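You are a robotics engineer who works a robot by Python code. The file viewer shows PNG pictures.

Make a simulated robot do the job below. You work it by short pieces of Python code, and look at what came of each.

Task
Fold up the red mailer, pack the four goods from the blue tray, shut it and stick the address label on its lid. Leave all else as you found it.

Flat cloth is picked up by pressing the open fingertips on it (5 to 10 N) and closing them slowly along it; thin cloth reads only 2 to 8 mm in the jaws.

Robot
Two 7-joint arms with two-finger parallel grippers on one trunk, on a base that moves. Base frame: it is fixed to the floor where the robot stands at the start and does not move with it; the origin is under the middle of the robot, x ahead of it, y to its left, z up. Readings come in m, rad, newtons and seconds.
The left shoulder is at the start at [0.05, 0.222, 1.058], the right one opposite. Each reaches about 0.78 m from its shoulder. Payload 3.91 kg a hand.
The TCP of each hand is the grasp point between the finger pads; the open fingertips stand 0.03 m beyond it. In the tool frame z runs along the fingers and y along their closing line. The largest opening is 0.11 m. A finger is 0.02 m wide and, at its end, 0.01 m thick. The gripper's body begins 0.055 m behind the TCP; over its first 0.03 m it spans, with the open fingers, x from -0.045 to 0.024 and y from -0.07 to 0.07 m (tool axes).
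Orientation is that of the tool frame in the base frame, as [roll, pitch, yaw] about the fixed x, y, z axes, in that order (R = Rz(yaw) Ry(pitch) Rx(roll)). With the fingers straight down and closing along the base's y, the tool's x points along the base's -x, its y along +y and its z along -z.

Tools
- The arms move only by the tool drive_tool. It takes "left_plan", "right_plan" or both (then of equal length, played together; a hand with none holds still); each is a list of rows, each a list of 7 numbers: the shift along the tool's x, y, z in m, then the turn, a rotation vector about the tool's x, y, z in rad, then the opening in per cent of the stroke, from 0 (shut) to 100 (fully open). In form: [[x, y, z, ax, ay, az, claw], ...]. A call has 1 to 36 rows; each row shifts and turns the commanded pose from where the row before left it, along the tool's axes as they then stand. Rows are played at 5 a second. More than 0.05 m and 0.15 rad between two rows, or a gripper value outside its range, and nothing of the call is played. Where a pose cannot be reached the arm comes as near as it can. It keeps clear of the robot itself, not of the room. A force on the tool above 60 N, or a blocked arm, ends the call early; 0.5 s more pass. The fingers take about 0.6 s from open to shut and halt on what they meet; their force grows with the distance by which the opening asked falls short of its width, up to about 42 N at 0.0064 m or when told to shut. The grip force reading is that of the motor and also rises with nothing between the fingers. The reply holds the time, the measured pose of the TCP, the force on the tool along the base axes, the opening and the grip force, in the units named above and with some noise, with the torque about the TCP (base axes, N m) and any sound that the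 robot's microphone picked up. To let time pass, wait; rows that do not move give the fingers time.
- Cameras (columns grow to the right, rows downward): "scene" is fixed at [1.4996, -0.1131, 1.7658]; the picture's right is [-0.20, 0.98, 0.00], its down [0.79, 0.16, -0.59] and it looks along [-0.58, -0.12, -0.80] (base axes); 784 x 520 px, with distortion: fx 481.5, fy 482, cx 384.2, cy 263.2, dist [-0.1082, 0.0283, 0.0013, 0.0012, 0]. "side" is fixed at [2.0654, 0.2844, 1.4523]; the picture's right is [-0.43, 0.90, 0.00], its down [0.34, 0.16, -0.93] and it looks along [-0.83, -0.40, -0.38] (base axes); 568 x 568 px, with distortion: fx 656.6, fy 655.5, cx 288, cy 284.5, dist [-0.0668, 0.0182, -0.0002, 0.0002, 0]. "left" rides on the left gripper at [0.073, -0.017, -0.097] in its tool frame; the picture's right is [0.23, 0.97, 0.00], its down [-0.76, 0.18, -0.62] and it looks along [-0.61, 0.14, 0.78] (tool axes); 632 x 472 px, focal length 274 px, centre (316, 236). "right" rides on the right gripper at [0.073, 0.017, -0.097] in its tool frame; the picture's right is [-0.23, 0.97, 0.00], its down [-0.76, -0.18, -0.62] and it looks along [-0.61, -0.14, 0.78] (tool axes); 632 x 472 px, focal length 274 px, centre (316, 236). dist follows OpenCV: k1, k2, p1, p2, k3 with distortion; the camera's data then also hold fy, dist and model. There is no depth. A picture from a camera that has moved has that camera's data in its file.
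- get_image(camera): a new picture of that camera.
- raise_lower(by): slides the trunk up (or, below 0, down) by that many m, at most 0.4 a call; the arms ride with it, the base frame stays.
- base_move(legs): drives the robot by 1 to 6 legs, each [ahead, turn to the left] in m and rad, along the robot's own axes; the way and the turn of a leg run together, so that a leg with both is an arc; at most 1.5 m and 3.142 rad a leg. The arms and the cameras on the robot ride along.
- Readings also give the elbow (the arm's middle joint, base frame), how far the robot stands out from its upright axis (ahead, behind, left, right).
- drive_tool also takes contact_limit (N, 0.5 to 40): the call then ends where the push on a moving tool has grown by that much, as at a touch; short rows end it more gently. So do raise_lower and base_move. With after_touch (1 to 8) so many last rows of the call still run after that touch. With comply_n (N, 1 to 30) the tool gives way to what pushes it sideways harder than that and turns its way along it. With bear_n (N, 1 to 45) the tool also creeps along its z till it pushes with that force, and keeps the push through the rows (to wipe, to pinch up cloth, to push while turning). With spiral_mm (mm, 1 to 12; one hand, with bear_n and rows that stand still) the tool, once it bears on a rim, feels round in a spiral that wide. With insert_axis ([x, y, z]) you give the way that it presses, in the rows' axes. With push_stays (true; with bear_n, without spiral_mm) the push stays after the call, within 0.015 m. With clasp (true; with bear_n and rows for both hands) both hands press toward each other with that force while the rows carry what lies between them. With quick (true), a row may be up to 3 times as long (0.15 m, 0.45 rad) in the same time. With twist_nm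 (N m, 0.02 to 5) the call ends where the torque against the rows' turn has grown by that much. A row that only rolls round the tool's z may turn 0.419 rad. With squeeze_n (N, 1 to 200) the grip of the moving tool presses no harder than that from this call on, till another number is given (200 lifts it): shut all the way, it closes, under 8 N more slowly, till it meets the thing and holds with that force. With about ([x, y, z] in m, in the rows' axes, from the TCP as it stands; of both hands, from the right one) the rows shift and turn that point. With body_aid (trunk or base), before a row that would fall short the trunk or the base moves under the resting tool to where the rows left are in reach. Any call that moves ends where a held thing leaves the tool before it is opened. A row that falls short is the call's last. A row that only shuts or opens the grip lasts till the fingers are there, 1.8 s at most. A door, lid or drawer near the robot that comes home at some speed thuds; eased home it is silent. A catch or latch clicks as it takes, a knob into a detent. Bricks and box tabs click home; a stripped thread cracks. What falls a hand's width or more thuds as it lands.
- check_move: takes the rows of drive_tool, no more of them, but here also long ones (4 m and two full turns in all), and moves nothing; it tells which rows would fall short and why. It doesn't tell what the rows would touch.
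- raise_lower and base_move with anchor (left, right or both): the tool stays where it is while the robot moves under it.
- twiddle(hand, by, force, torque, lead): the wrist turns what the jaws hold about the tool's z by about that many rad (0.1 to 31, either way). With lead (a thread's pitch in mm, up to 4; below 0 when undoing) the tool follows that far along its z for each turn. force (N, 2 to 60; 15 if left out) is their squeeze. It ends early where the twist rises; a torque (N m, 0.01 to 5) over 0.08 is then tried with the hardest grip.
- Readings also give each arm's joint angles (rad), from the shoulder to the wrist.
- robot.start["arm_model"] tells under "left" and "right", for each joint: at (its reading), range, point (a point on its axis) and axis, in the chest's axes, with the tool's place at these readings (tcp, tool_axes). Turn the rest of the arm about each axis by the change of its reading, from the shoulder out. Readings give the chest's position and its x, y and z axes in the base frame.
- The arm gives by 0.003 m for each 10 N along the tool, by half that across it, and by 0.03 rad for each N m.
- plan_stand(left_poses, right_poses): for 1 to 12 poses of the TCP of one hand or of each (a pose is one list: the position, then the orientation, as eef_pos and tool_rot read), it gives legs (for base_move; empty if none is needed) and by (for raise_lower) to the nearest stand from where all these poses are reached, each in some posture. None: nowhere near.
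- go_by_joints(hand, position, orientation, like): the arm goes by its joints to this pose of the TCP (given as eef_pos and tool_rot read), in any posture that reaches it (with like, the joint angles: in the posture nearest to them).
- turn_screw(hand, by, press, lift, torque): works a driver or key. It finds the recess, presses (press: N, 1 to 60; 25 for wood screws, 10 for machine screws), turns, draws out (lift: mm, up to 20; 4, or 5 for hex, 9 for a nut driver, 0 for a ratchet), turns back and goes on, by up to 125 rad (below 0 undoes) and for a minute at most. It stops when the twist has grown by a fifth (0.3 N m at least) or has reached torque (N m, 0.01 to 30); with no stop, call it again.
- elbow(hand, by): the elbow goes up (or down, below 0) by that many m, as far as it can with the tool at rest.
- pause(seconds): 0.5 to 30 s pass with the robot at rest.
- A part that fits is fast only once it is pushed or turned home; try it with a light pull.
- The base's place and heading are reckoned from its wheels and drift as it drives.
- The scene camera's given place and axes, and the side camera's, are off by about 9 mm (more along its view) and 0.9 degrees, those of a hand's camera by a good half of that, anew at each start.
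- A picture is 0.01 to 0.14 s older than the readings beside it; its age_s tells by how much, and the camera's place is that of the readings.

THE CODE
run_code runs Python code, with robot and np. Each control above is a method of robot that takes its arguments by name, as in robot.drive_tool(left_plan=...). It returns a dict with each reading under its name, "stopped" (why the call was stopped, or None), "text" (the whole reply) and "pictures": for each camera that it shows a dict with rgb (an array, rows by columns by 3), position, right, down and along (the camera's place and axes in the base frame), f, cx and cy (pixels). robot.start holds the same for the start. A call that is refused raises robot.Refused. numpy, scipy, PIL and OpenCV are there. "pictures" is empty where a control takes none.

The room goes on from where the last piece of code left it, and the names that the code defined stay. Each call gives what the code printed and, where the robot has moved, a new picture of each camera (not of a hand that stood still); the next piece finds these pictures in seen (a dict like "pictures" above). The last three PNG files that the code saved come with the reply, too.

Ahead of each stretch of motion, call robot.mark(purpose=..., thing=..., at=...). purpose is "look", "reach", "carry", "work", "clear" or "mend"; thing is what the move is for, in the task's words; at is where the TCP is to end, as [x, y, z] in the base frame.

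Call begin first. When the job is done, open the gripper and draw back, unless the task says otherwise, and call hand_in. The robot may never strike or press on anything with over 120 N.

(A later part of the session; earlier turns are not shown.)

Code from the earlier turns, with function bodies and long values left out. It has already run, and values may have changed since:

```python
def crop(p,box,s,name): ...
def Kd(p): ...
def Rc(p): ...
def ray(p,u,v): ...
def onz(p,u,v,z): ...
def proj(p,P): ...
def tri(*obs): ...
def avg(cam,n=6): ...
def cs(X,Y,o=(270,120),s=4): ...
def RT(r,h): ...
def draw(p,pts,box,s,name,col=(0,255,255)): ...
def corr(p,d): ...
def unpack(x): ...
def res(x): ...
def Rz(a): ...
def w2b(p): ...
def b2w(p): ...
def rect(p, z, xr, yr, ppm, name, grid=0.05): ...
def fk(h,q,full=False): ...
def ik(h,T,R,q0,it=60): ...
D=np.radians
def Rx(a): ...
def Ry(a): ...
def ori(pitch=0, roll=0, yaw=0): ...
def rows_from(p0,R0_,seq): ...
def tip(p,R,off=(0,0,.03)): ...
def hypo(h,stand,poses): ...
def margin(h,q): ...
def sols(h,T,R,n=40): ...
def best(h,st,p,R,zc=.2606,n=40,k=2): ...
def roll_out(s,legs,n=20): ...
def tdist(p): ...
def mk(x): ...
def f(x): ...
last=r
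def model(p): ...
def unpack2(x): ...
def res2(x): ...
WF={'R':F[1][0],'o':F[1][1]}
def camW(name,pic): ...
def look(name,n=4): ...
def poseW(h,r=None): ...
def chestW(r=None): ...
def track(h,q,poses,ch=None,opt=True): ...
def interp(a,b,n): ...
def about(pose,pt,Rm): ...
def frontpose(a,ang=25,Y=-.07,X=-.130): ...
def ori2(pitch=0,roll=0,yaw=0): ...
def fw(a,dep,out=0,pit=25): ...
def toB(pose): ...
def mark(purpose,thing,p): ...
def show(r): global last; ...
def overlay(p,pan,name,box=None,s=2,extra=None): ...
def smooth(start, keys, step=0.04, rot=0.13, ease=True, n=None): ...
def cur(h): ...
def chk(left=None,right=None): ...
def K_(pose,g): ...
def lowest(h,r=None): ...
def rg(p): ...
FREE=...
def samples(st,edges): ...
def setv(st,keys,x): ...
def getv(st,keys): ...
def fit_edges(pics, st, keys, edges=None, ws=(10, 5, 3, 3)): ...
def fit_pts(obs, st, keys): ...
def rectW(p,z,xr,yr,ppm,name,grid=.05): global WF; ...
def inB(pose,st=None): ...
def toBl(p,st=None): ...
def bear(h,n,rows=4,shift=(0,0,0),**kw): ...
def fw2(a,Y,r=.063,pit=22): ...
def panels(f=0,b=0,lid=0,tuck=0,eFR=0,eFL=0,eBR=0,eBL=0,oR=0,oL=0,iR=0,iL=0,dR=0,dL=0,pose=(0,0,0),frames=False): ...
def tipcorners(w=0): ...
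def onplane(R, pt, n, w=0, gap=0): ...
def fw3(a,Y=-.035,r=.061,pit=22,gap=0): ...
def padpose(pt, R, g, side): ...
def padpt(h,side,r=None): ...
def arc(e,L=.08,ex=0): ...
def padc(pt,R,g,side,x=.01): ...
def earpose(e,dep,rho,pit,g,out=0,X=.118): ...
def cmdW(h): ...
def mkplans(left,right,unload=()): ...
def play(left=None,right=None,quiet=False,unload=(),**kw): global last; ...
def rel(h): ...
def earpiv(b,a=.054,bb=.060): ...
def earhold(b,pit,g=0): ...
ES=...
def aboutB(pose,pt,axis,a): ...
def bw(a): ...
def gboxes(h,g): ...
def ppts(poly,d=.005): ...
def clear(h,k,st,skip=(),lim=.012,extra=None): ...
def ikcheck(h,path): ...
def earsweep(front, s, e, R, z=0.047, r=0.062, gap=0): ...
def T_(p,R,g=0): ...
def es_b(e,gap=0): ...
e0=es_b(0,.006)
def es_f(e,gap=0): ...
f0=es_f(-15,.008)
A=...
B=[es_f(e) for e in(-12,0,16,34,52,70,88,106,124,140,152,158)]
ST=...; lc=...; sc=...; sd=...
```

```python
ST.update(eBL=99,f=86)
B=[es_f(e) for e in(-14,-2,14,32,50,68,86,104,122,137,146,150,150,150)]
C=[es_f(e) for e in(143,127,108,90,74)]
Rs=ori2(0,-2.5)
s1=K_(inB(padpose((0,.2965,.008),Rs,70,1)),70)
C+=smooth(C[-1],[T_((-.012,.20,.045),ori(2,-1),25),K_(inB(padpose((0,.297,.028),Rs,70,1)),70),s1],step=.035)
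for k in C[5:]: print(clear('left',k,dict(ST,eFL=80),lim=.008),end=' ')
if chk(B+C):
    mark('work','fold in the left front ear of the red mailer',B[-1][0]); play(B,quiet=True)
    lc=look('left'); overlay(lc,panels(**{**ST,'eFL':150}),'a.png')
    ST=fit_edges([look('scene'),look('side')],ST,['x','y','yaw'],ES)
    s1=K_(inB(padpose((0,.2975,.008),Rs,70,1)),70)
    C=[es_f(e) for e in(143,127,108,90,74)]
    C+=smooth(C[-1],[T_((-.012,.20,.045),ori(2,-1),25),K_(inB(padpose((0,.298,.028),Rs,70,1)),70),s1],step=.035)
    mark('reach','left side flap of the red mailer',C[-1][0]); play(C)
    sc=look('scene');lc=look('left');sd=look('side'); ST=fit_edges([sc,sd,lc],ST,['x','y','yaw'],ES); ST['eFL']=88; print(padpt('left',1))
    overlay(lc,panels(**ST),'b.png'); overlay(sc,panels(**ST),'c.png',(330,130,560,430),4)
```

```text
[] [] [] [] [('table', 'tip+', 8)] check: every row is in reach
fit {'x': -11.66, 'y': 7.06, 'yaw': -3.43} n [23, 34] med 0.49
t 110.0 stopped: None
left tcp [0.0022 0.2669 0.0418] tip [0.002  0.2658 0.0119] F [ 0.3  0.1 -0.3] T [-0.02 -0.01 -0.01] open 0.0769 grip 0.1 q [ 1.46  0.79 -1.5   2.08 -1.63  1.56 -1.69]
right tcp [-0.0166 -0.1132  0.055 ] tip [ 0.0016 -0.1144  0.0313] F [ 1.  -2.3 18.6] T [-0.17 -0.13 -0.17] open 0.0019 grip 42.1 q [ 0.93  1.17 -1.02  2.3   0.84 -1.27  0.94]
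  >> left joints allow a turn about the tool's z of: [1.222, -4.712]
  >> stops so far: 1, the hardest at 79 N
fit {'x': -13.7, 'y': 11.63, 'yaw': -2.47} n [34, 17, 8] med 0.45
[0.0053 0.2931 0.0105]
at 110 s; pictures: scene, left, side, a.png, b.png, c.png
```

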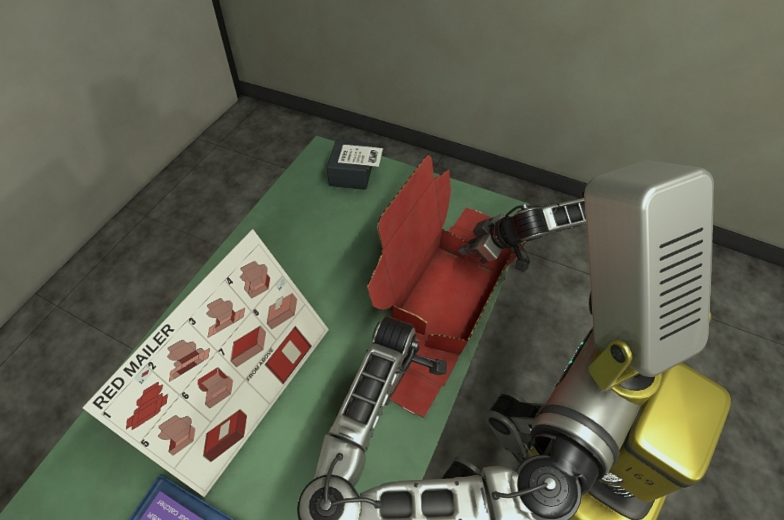

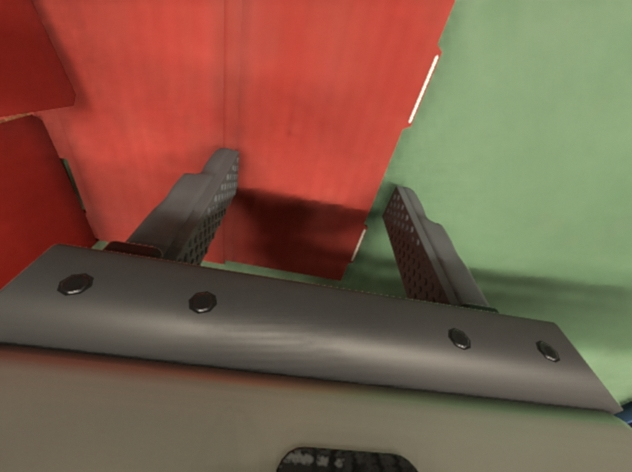

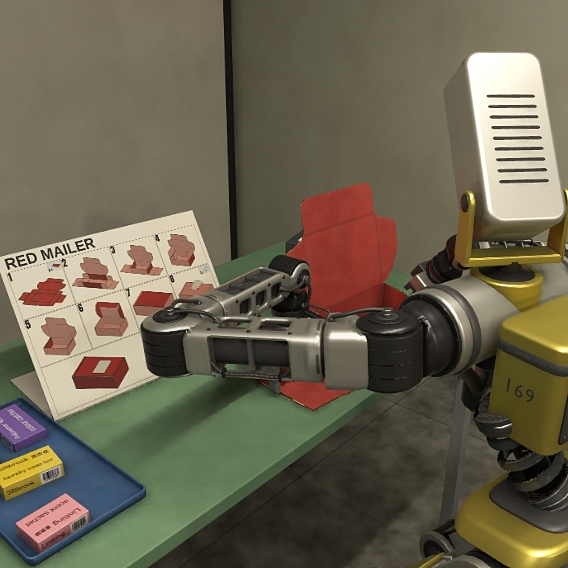

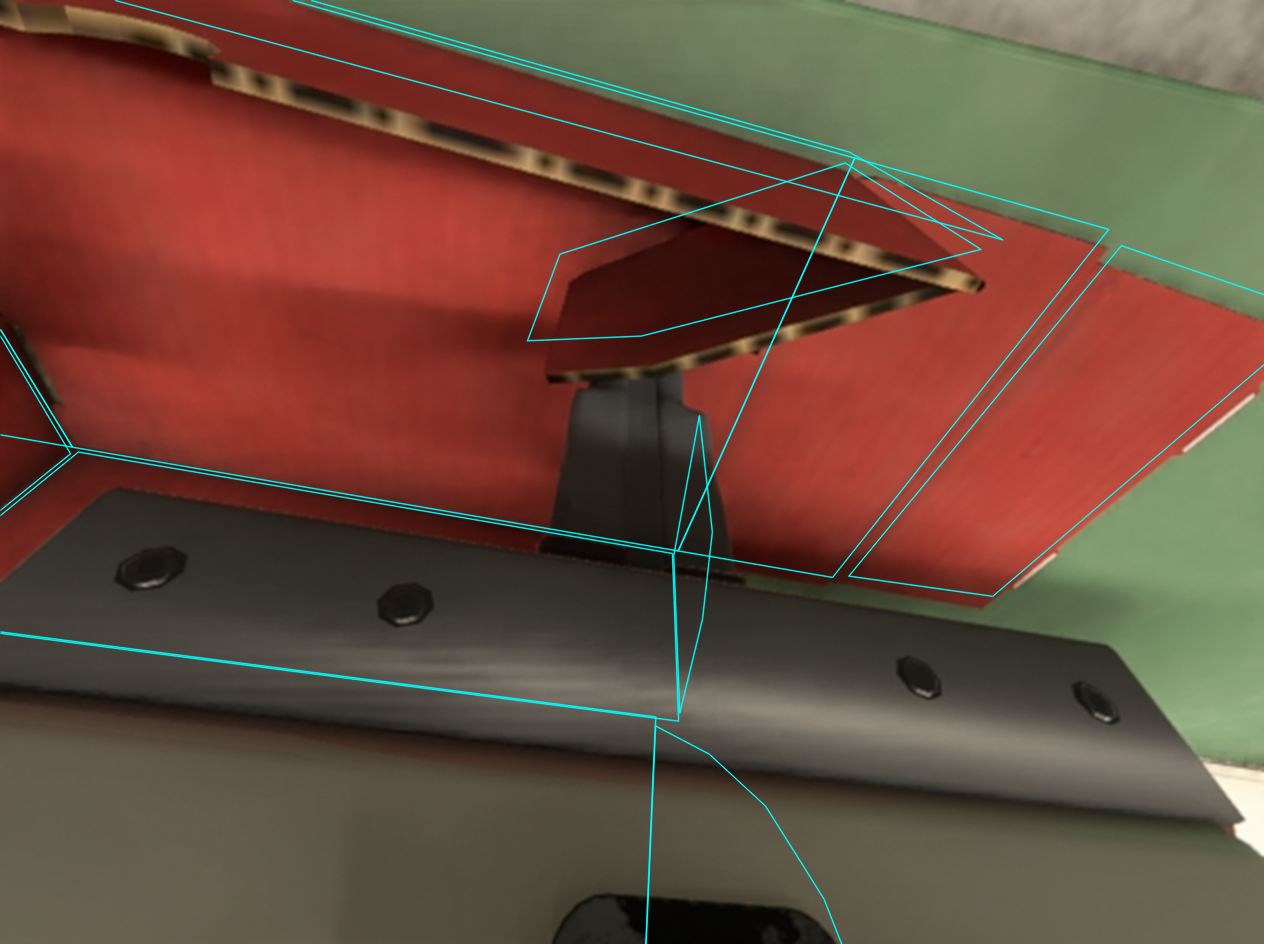

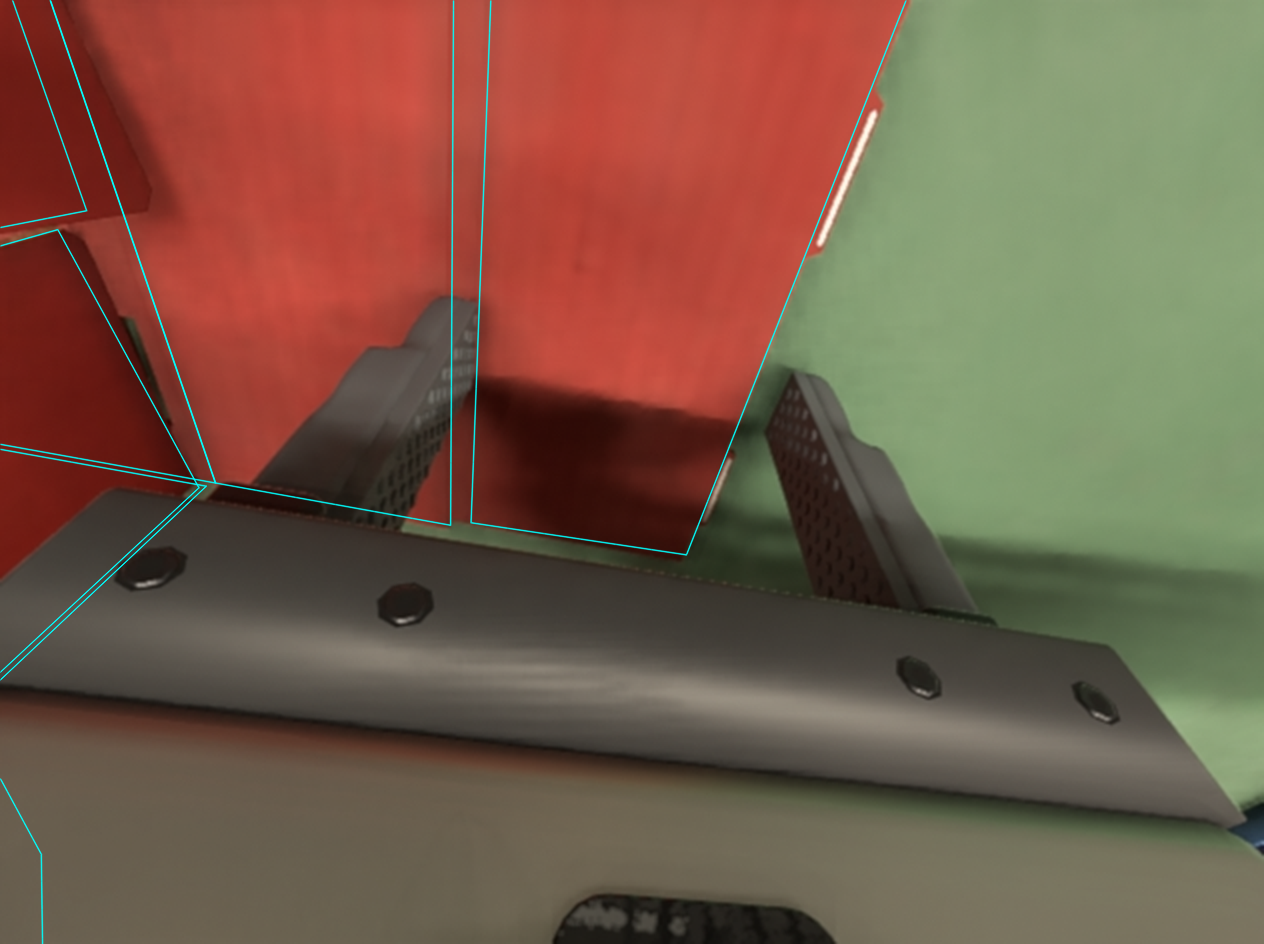

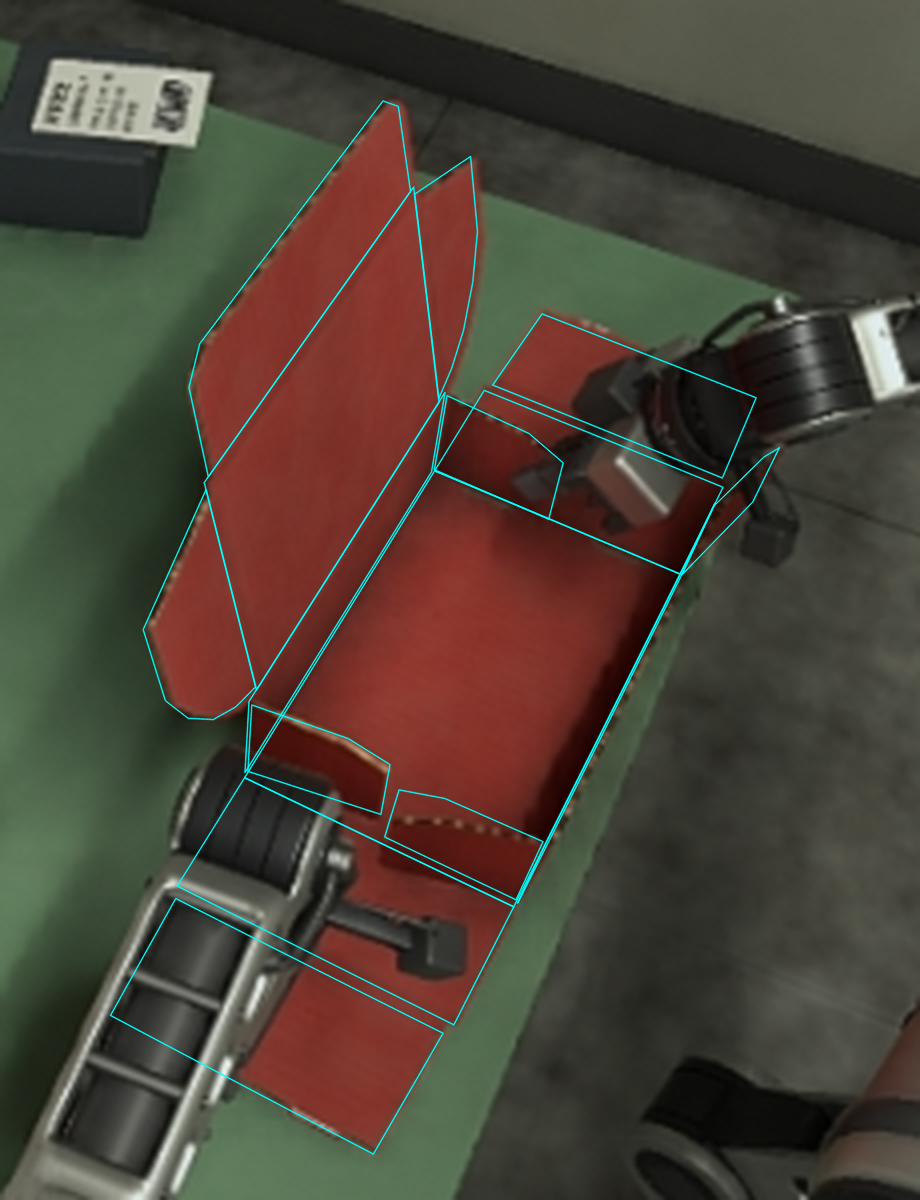

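```python
ST['eFL']=71
ps={c:look(c) for c in ('scene','side','left','right')}
overlay(ps['left'],panels(**ST),'a.png',s=1.6)
crop(ps['scene'],(230,130,560,330),4,'b.png')
crop(ps['side'],(100,150,480,420),3,'c.png')
```

```text
at 110 s; pictures: a.png, b.png, c.png
```

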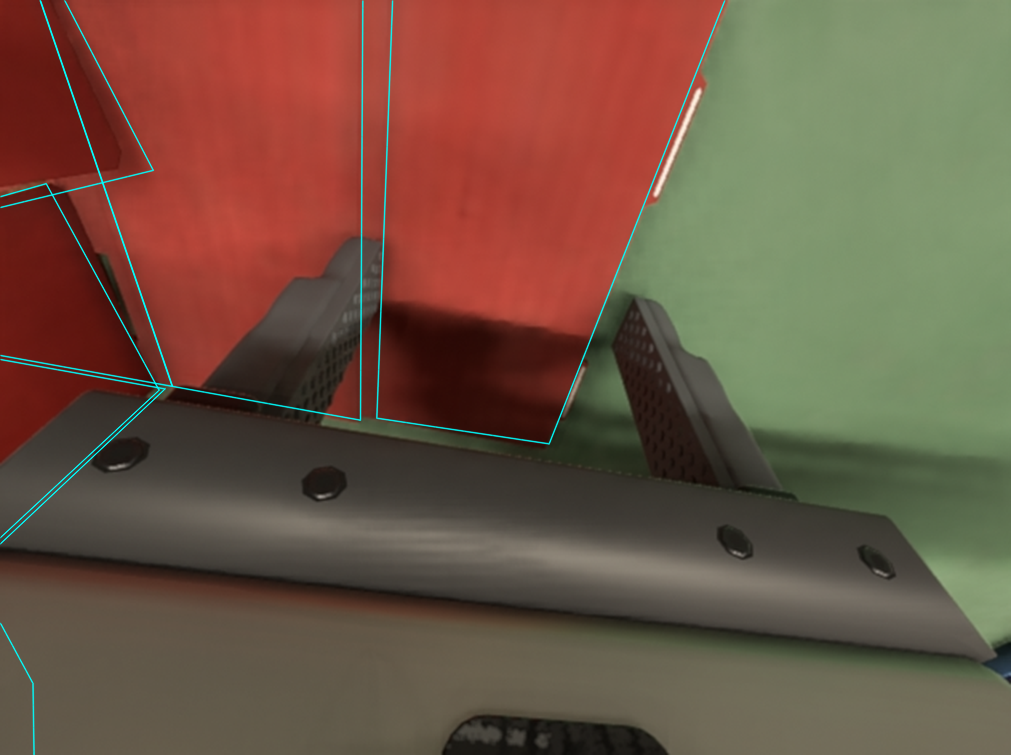

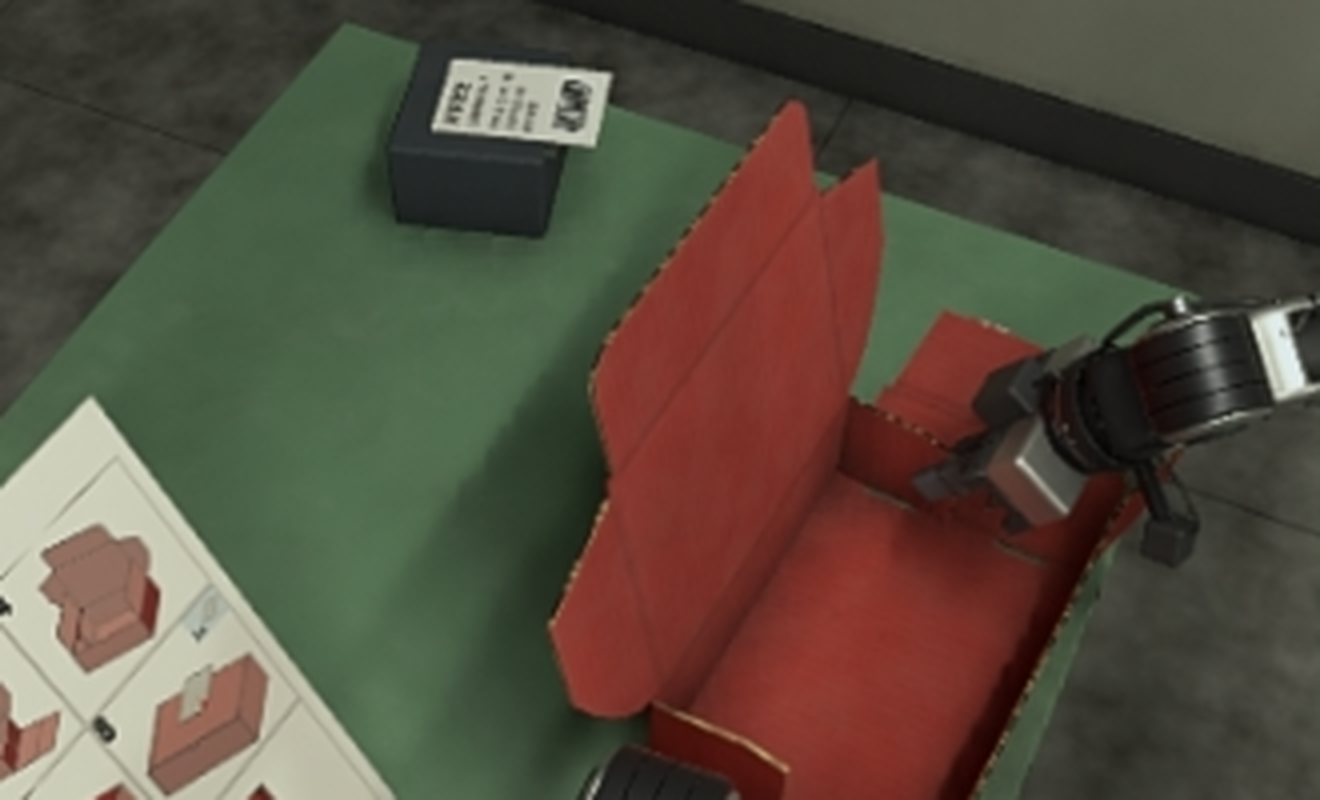

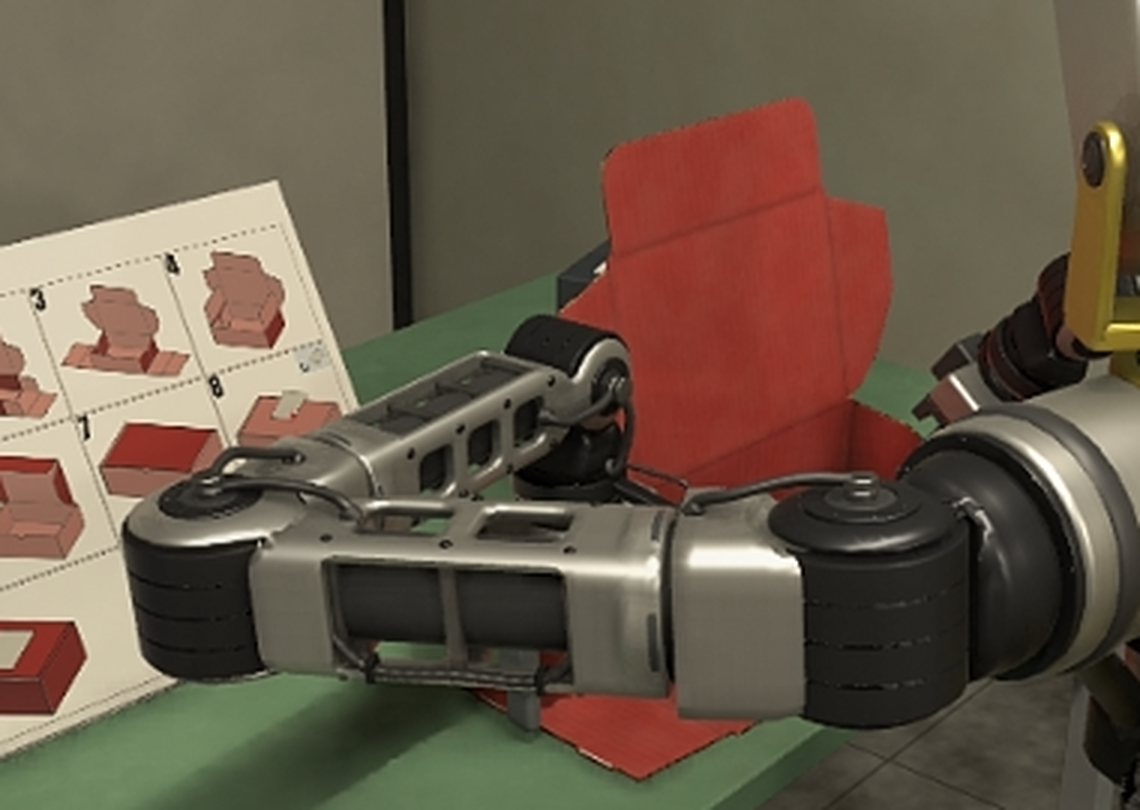

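```python
crop(ps['scene'],(150,60,620,480),2.5,'a.png')
overlay(ps['right'],panels(**ST),'b.png',s=1.6)
show(last); rel('left'); rel('right'); print(toBl(padpt('left',1)),toBl(padpt('left',-1)))
```

```text
t 110.0 stopped: None
left tcp [0.0022 0.2669 0.0418] tip [0.002  0.2658 0.0119] F [ 0.3  0.1 -0.3] T [-0.02 -0.01 -0.01] open 0.0769 grip 0.1 q [ 1.46  0.79 -1.5   2.08 -1.63  1.56 -1.69]
right tcp [-0.0166 -0.1132  0.055 ] tip [ 0.0016 -0.1144  0.0313] F [ 1.  -2.3 18.6] T [-0.17 -0.13 -0.17] open 0.0019 grip 42.1 q [ 0.93  1.17 -1.02  2.3   0.84 -1.27  0.94]
  >> left joints allow a turn about the tool's z of: [1.222, -4.712]
  >> stops so far: 1, the hardest at 79 N
left tip in blank [0.0047 0.2547 0.0119] yaw,pitch,roll [-0.9 -0.2 -2.1]
right tip in blank [ 0.0207 -0.1252  0.0313] yaw,pitch,roll [-1.5 37.5  0.2]
[0.0069 0.282  0.0105] [0.009  0.2052 0.0133]
at 110 s; pictures: a.png, b.png
```

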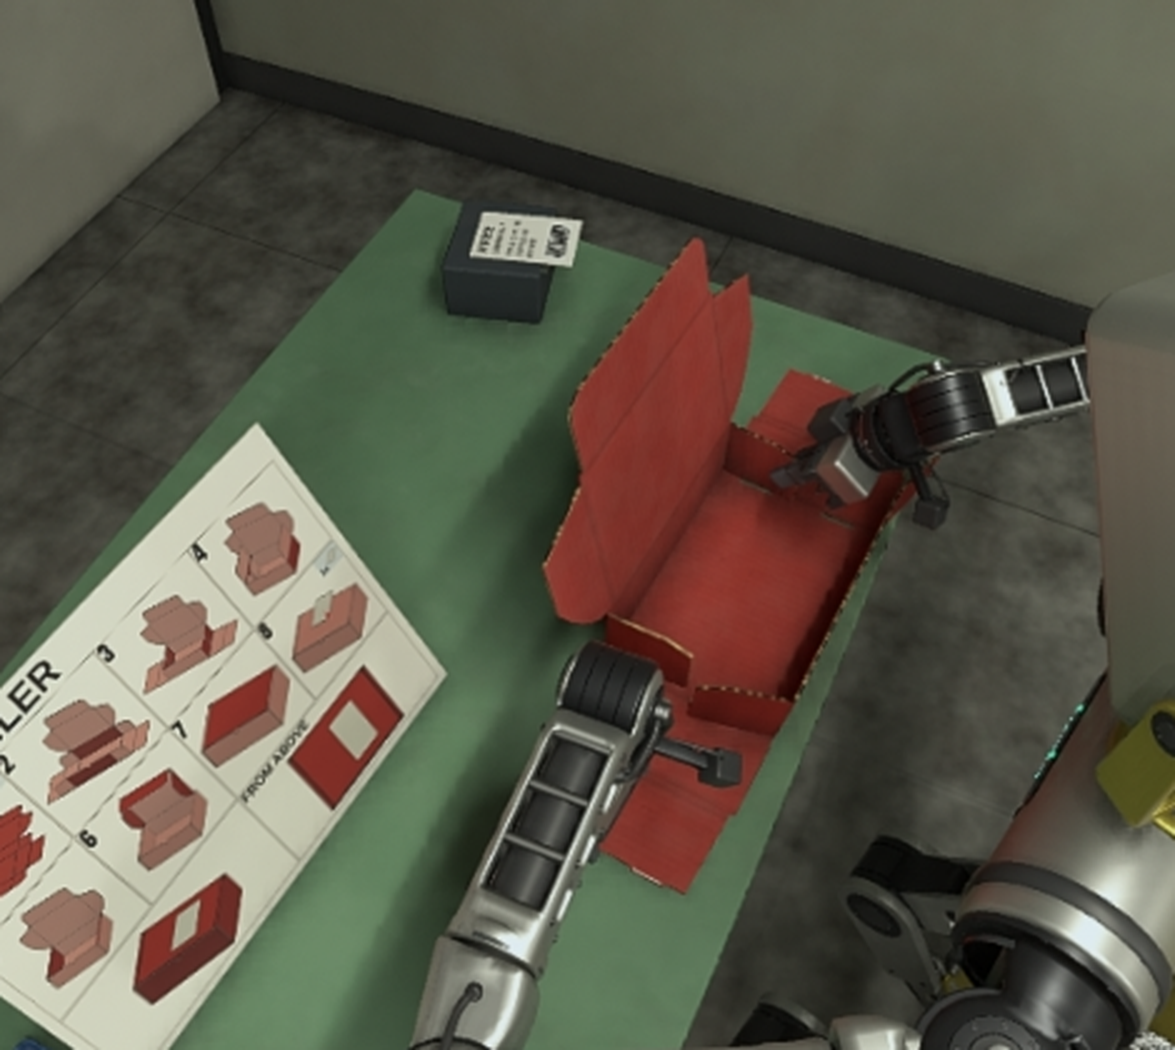

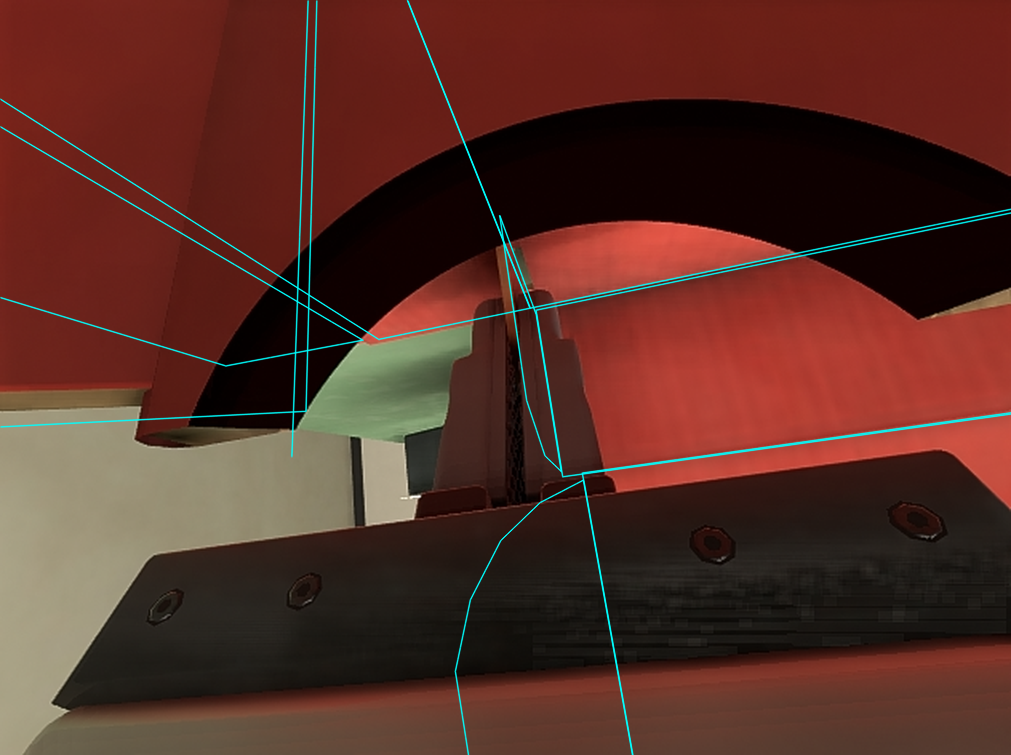

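```python
Rv=ori(0,-2.5,0)
k1=K_(inB(padpose((.005,.297,.005),Rv,70,1)),70)
k2=K_(inB(padpose((.005,.297,-.002),Rv,70,1)),70)
mark('reach','left side flap of the mailer',k2[0])
r=play(left=[k1,k2],contact_limit=2.5)
print(padpt('left',1))
```

```text
t 111.2 stopped: stopped in row 2 (left hand): the force on the tool changed by as much as was asked; the commanded pose now lies on the row's line, as far along as the tool got
left tcp [0.0034 0.2712 0.0335] tip [0.0034 0.27   0.0036] F [0.9 1.1 1.5] T [ 0.08  0.   -0.03] open 0.077 grip 1.2 q [ 1.44  0.81 -1.51  2.09 -1.66  1.54 -1.69]
right tcp [-0.0166 -0.1132  0.055 ] tip [ 0.0016 -0.1144  0.0313] F [ 0.8 -3.2 19.6] T [-0.19 -0.14 -0.16] open 0.0019 grip 42.0 q [ 0.93  1.17 -1.02  2.3   0.84 -1.27  0.94]
  >> left joints allow a turn about the tool's z of: [1.222, -4.712]
  >> stops so far: 1, the hardest at 79 N
  >> stopped in row 2 (left hand): the force on the tool changed by as much as was asked; the commanded pose now lies on the row's line, as far along as the tool got
[0.0062 0.2973 0.002 ]
at 111 s; pictures: scene, left, side
```

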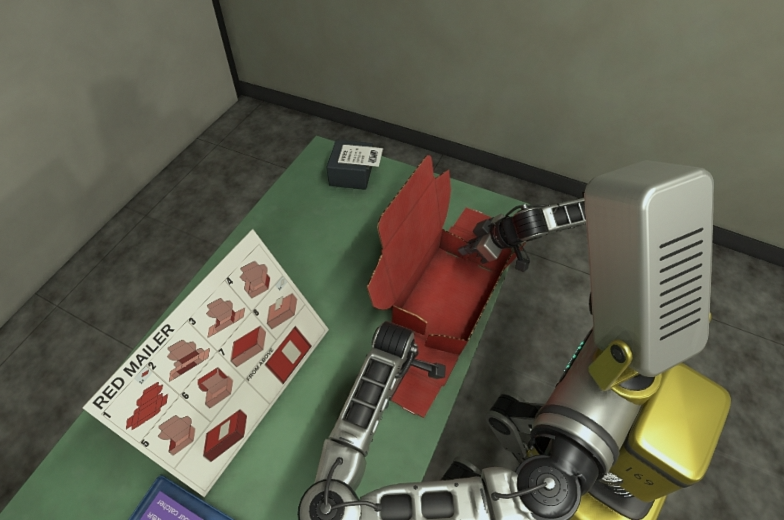

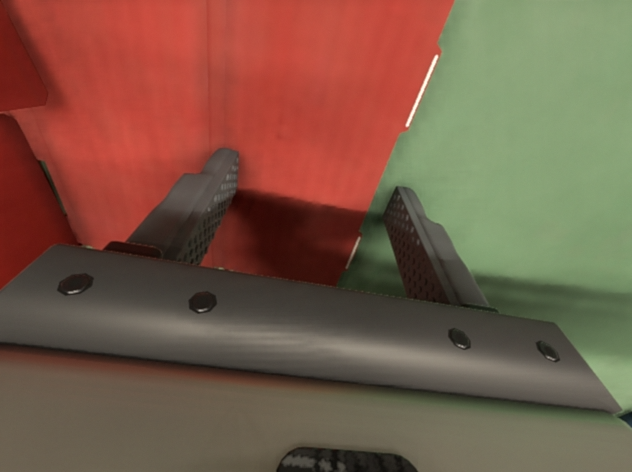

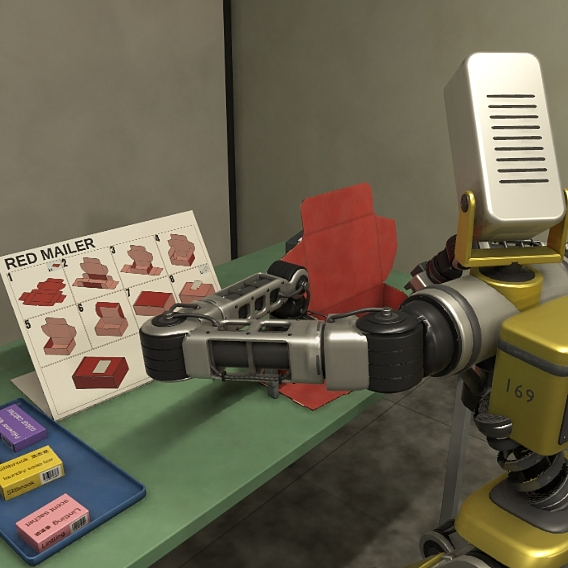

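```python
p,R,g=cur('left'); yb=Rz(D(ST['pose'][2]))@np.array([0,1,0.])
mark('work','left side flap of the mailer',p-yb*.008)
r=play(left=[(p-yb*d,R,g) for d in (.003,.006,.008,.010,.012)],contact_limit=4.5)
print(padpt('left',1))
```

```text
t 112.9 stopped: stopped in row 5 (left hand): the force on the tool changed by as much as was asked; the commanded pose now lies on the row's line, as far along as the tool got
left tcp [0.0028 0.2607 0.0328] tip [0.0028 0.2595 0.0029] F [0.4 2.6 2.6] T [ 0.2  -0.02  0.01] open 0.0772 grip 1.0 q [ 1.44  0.77 -1.51  2.07 -1.66  1.55 -1.68]
right tcp [-0.0167 -0.1131  0.055 ] tip [ 0.0016 -0.1143  0.0313] F [ 1.  -1.3 18.1] T [-0.19 -0.11 -0.14] open 0.0019 grip 42.1 q [ 0.93  1.17 -1.02  2.3   0.84 -1.27  0.94]
  >> left joints allow a turn about the tool's z of: [1.222, -4.712]
  >> stops so far: 1, the hardest at 79 N
  >> stopped in row 5 (left hand): the force on the tool changed by as much as was asked; the commanded pose now lies on the row's line, as far along as the tool got
[0.0062 0.2869 0.0013]
at 113 s; pictures: scene, left, side
```

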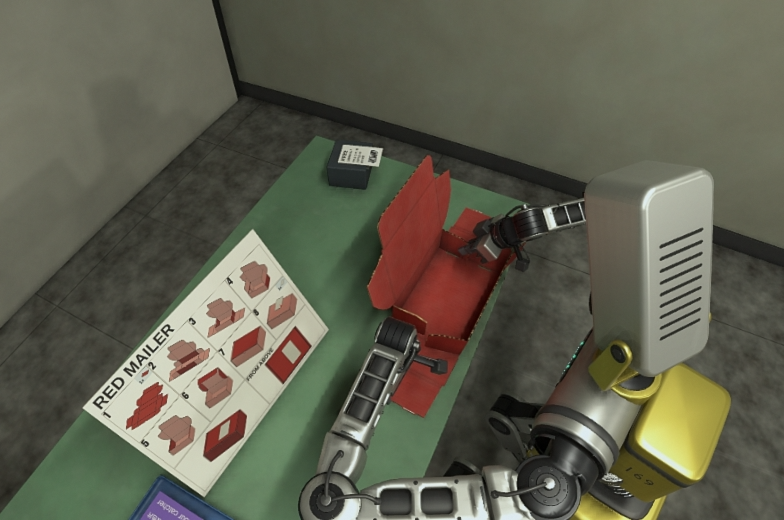

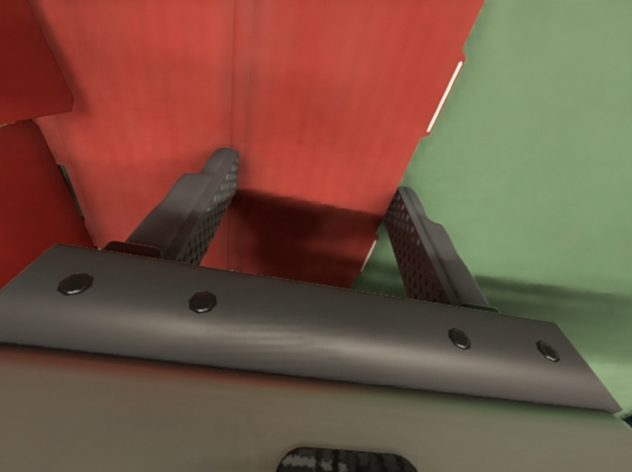

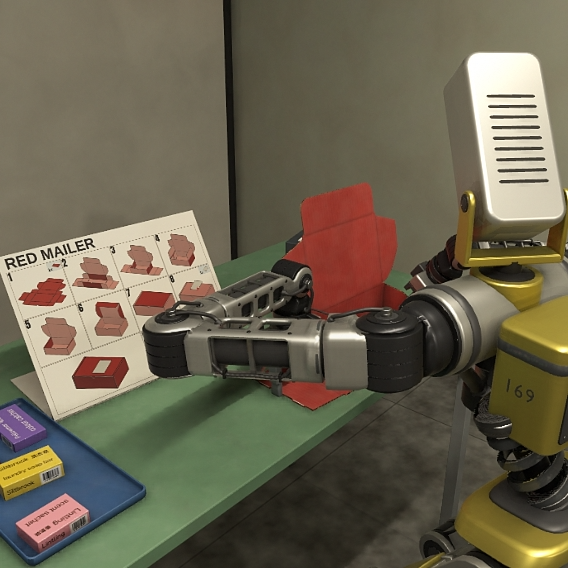

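```python
pl=look('left'); crop(pl,(330,120,470,300),6,'a.png')
st=fit_edges([pl],ST,['x','y','yaw'],[e for e in ES if 'L' in e[0]]) if isinstance(ES[0],tuple) else None
print(ES)
```

```text
Traceback (most recent call last):
  File "code71", line 2, in <module>
    st=fit_edges([pl],ST,['x','y','yaw'],[e for e in ES if 'L' in e[0]]) if isinstance(ES[0],tuple) else None
                                                                                       ~~^^^
KeyError: 0
at 113 s; pictures: a.png
```

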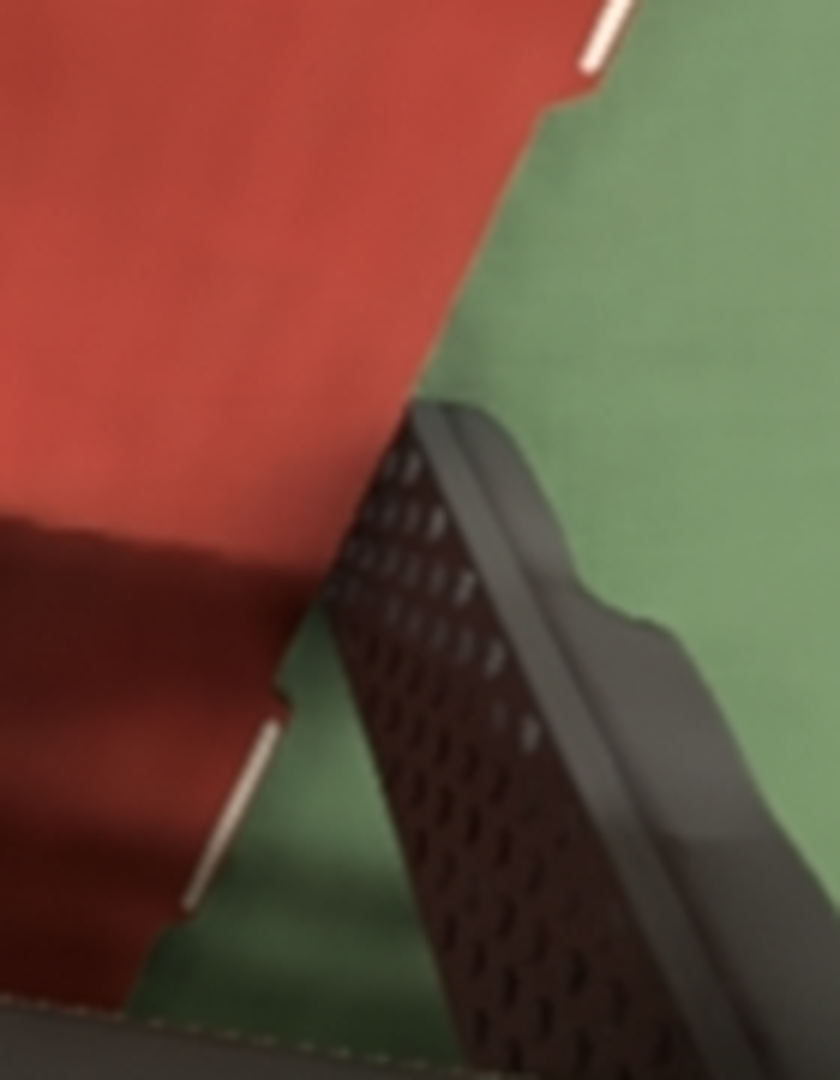

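```python
ST['pose']=(ST['pose'][0],0.009,ST['pose'][2])
P0=padpt('left',1); print(P0)
def endpt(th,ph,d=.0805): return np.array([.128+.082*np.cos(D(th))+d*np.cos(D(ph)), .082*np.sin(D(th))+d*np.sin(D(ph))])
def kk(th,ph,pre):
    e=endpt(th,ph)-endpt(0,0); return K_(inB(padpose(P0+[0,e[0]-pre,e[1]],Rv,70,1)),70)
path=[kk(0,0,.0015),kk(0,1.5,.002),kk(0,4,.002),kk(0,8,.002),kk(.5,14,.002),kk(1.5,22,.002),kk(3,31,.002)]
path2=[kk(5,42,.002),kk(7,54,.002),kk(9,66,.002),kk(10,76,.002),kk(10,80,.002)]
ikcheck('left',path+path2)
mark('work','left side flap of the mailer',path2[-1][0])
r=play(left=path)
F=WF['R'].T@np.array(r['left_wrist_force'])
print(padpt('left',1),F)
if F[1]>1.5:
    r=play(left=path2); print(padpt('left',1))
```

```text
[0.006  0.2895 0.0013]
left ik err 0.0001 min margins [1.09 0.92 0.88 0.45 1.22 0.49 1.34] at [11 11 11  3  0  0  0]
t 114.7 stopped: None
left tcp [0.0032 0.2514 0.0773] tip [0.003  0.2502 0.0474] F [-1.6  6.3  1.3] T [ 0.29 -0.    0.02] open 0.0778 grip 3.3 q [ 1.52  0.73 -1.45  2.05 -1.55  1.63 -1.65]
right tcp [-0.0166 -0.1132  0.055 ] tip [ 0.0016 -0.1144  0.0313] F [ 0.6 -3.  18. ] T [-0.16 -0.1  -0.14] open 0.0019 grip 41.8 q [ 0.93  1.17 -1.02  2.3   0.84 -1.27  0.94]
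  >> left joints allow a turn about the tool's z of: [1.222, -4.538]
  >> stops so far: 1, the hardest at 79 N
[0.0063 0.2806 0.0458] [-1.5615  6.3128  1.3   ]
t 115.9 stopped: None
left tcp [0.0019 0.1899 0.1281] tip [0.0018 0.1885 0.0982] F [-1.5  2.8  0.8] T [0.09 0.02 0.04] open 0.0769 grip 0.8 q [ 1.62  0.51 -1.39  1.9  -1.46  1.7  -1.56]
right tcp [-0.0166 -0.1132  0.055 ] tip [ 0.0016 -0.1144  0.0313] F [ 0.4 -3.8 18.3] T [-0.16 -0.14 -0.17] open 0.0019 grip 42.0 q [ 0.93  1.17 -1.02  2.3   0.84 -1.27  0.94]
  >> left joints allow a turn about the tool's z of: [1.396, -4.538]
  >> stops so far: 1, the hardest at 79 N
[0.0077 0.2184 0.0963]
at 116 s; pictures: scene, left, side
```

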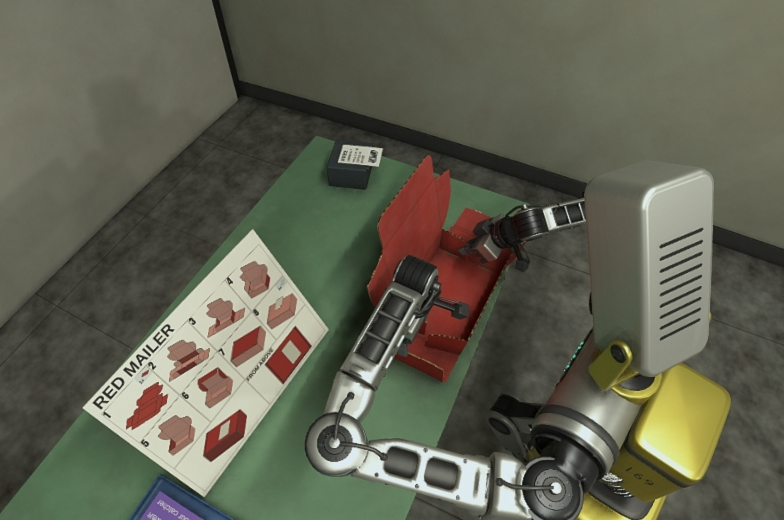

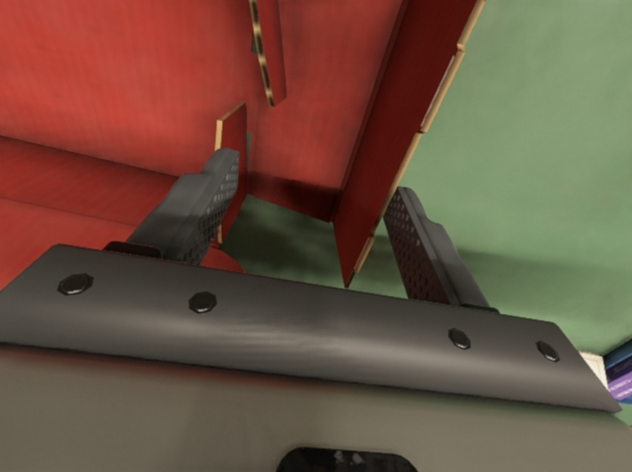

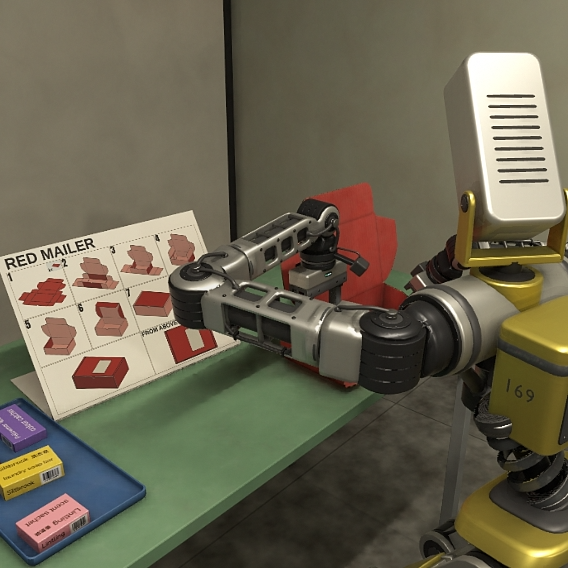

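```python
x0=.005
ks=[K_(inB(padpose((x0,.245,.086),ori(0,-4,0),70,1)),70),
    K_(inB(padpose((x0,.275,.078),ori(0,-9,0),55,1)),55),
    T_((x0,.298,.07),ori(0,-18,0),10),
    T_((x0,.303,.035),ori(0,-25,0),0)]
path=smooth(cur('left'),ks,step=.025)
print(len(path)); ikcheck('left',path)
mark('reach','left side flap of the mailer',path[-1][0])
r=play(left=path); rel('left')
pl=look('left'); psc=look('scene'); psd=look('side')
print(ES)
```

```text
8
left ik err 0.0002 min margins [1.24 0.97 1.01 0.32 1.44 0.39 0.94] at [2 0 2 6 0 0 7]
t 117.9 stopped: None
left tcp [0.0053 0.3218 0.061 ] tip [0.0048 0.309  0.0339] F [0.1 0.3 0.3] T [-0.01 -0.   -0.04] open 0.0 grip 32.2 q [ 1.27  1.23 -1.29  2.19 -1.46  1.23 -2.05]
right tcp [-0.0166 -0.1132  0.055 ] tip [ 0.0016 -0.1144  0.0313] F [ 0.8 -2.4 18.6] T [-0.19 -0.13 -0.16] open 0.0019 grip 42.5 q [ 0.93  1.17 -1.02  2.3   0.84 -1.27  0.94]
  >> left joints allow a turn about the tool's z of: [0.873, -5.061]
  >> stops so far: 1, the hardest at 79 N
left tip in blank [0.0056 0.3005 0.0339] yaw,pitch,roll [  0.    0.2 -25.3]
{'oR': [0, 2], 'iR': [0, 1, 2], 'oL': [0, 2], 'iL': [0, 1, 2]}
at 118 s; pictures: scene, left, side
```

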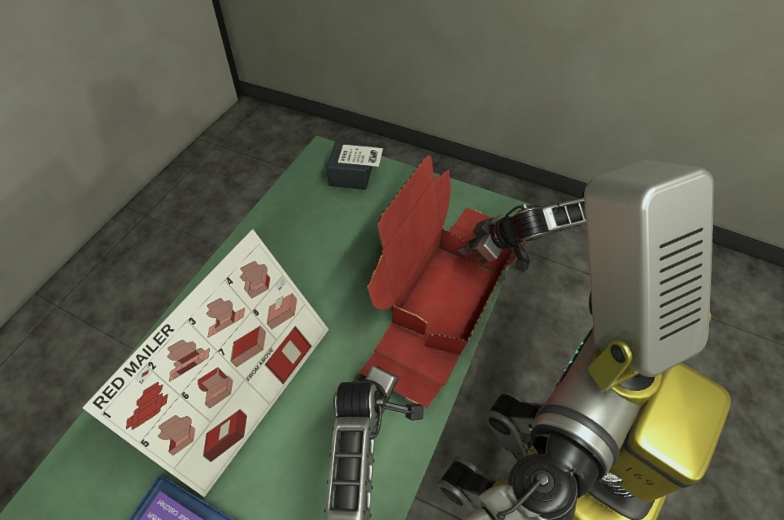

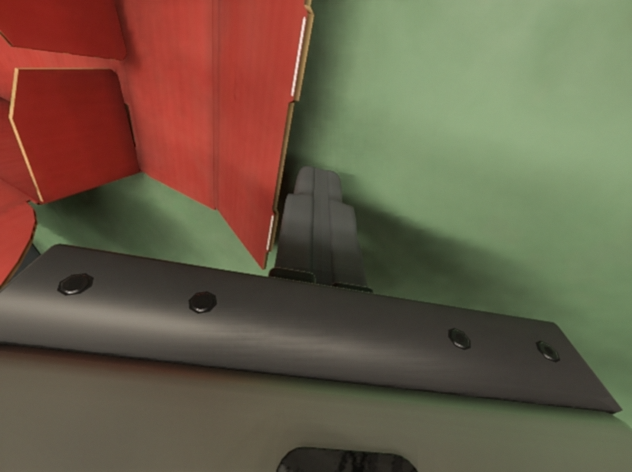

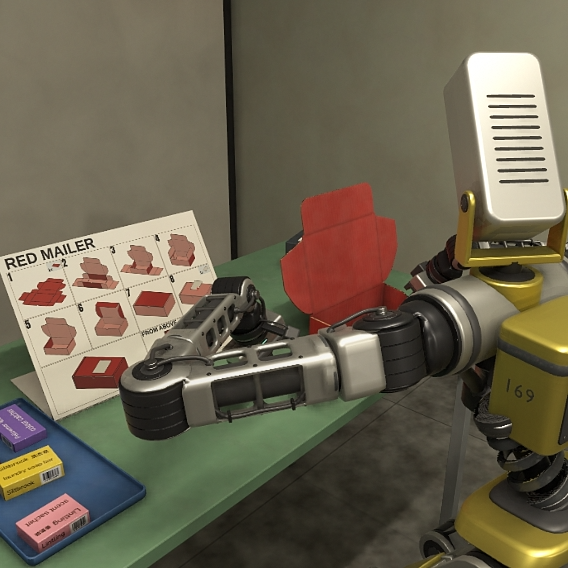

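```python
ST.update(oL=8,iL=25)
obs=[(pl,'iL',2,(263,268)),(pl,'oL',2,(218,209)),(pl,'base',2,(143,174)),(pl,'iL',(1,2),(290,120)),(pl,'iL',(1,2),(279,190)),(pl,'oL',(1,2),(213,60))]
st=fit_pts(obs,ST,['oL','iL'])
obs=[(pl,'eFL',1,(-1,-1))][:0]
overlay(pl,panels(**st),'a.png',box=(0,0,420,300),s=2.6)
overlay(psc,panels(**st),'b.png',box=(340,230,520,420),s=5)
print([toBl(p) for p in panels(**st)['iL']])
```

```text
fit {'oL': -0.9, 'iL': 28.4} [ 3.   0.6 -2.4 -0.7  2.7 -0.4 -0.3 -0.4  1.3]
[array([-0.081 ,  0.2133,  0.0013]), array([-0.0776,  0.2808,  0.0364]), array([0.0776, 0.2808, 0.0364]), array([0.081 , 0.2133, 0.0013])]
at 118 s; pictures: a.png, b.png
```

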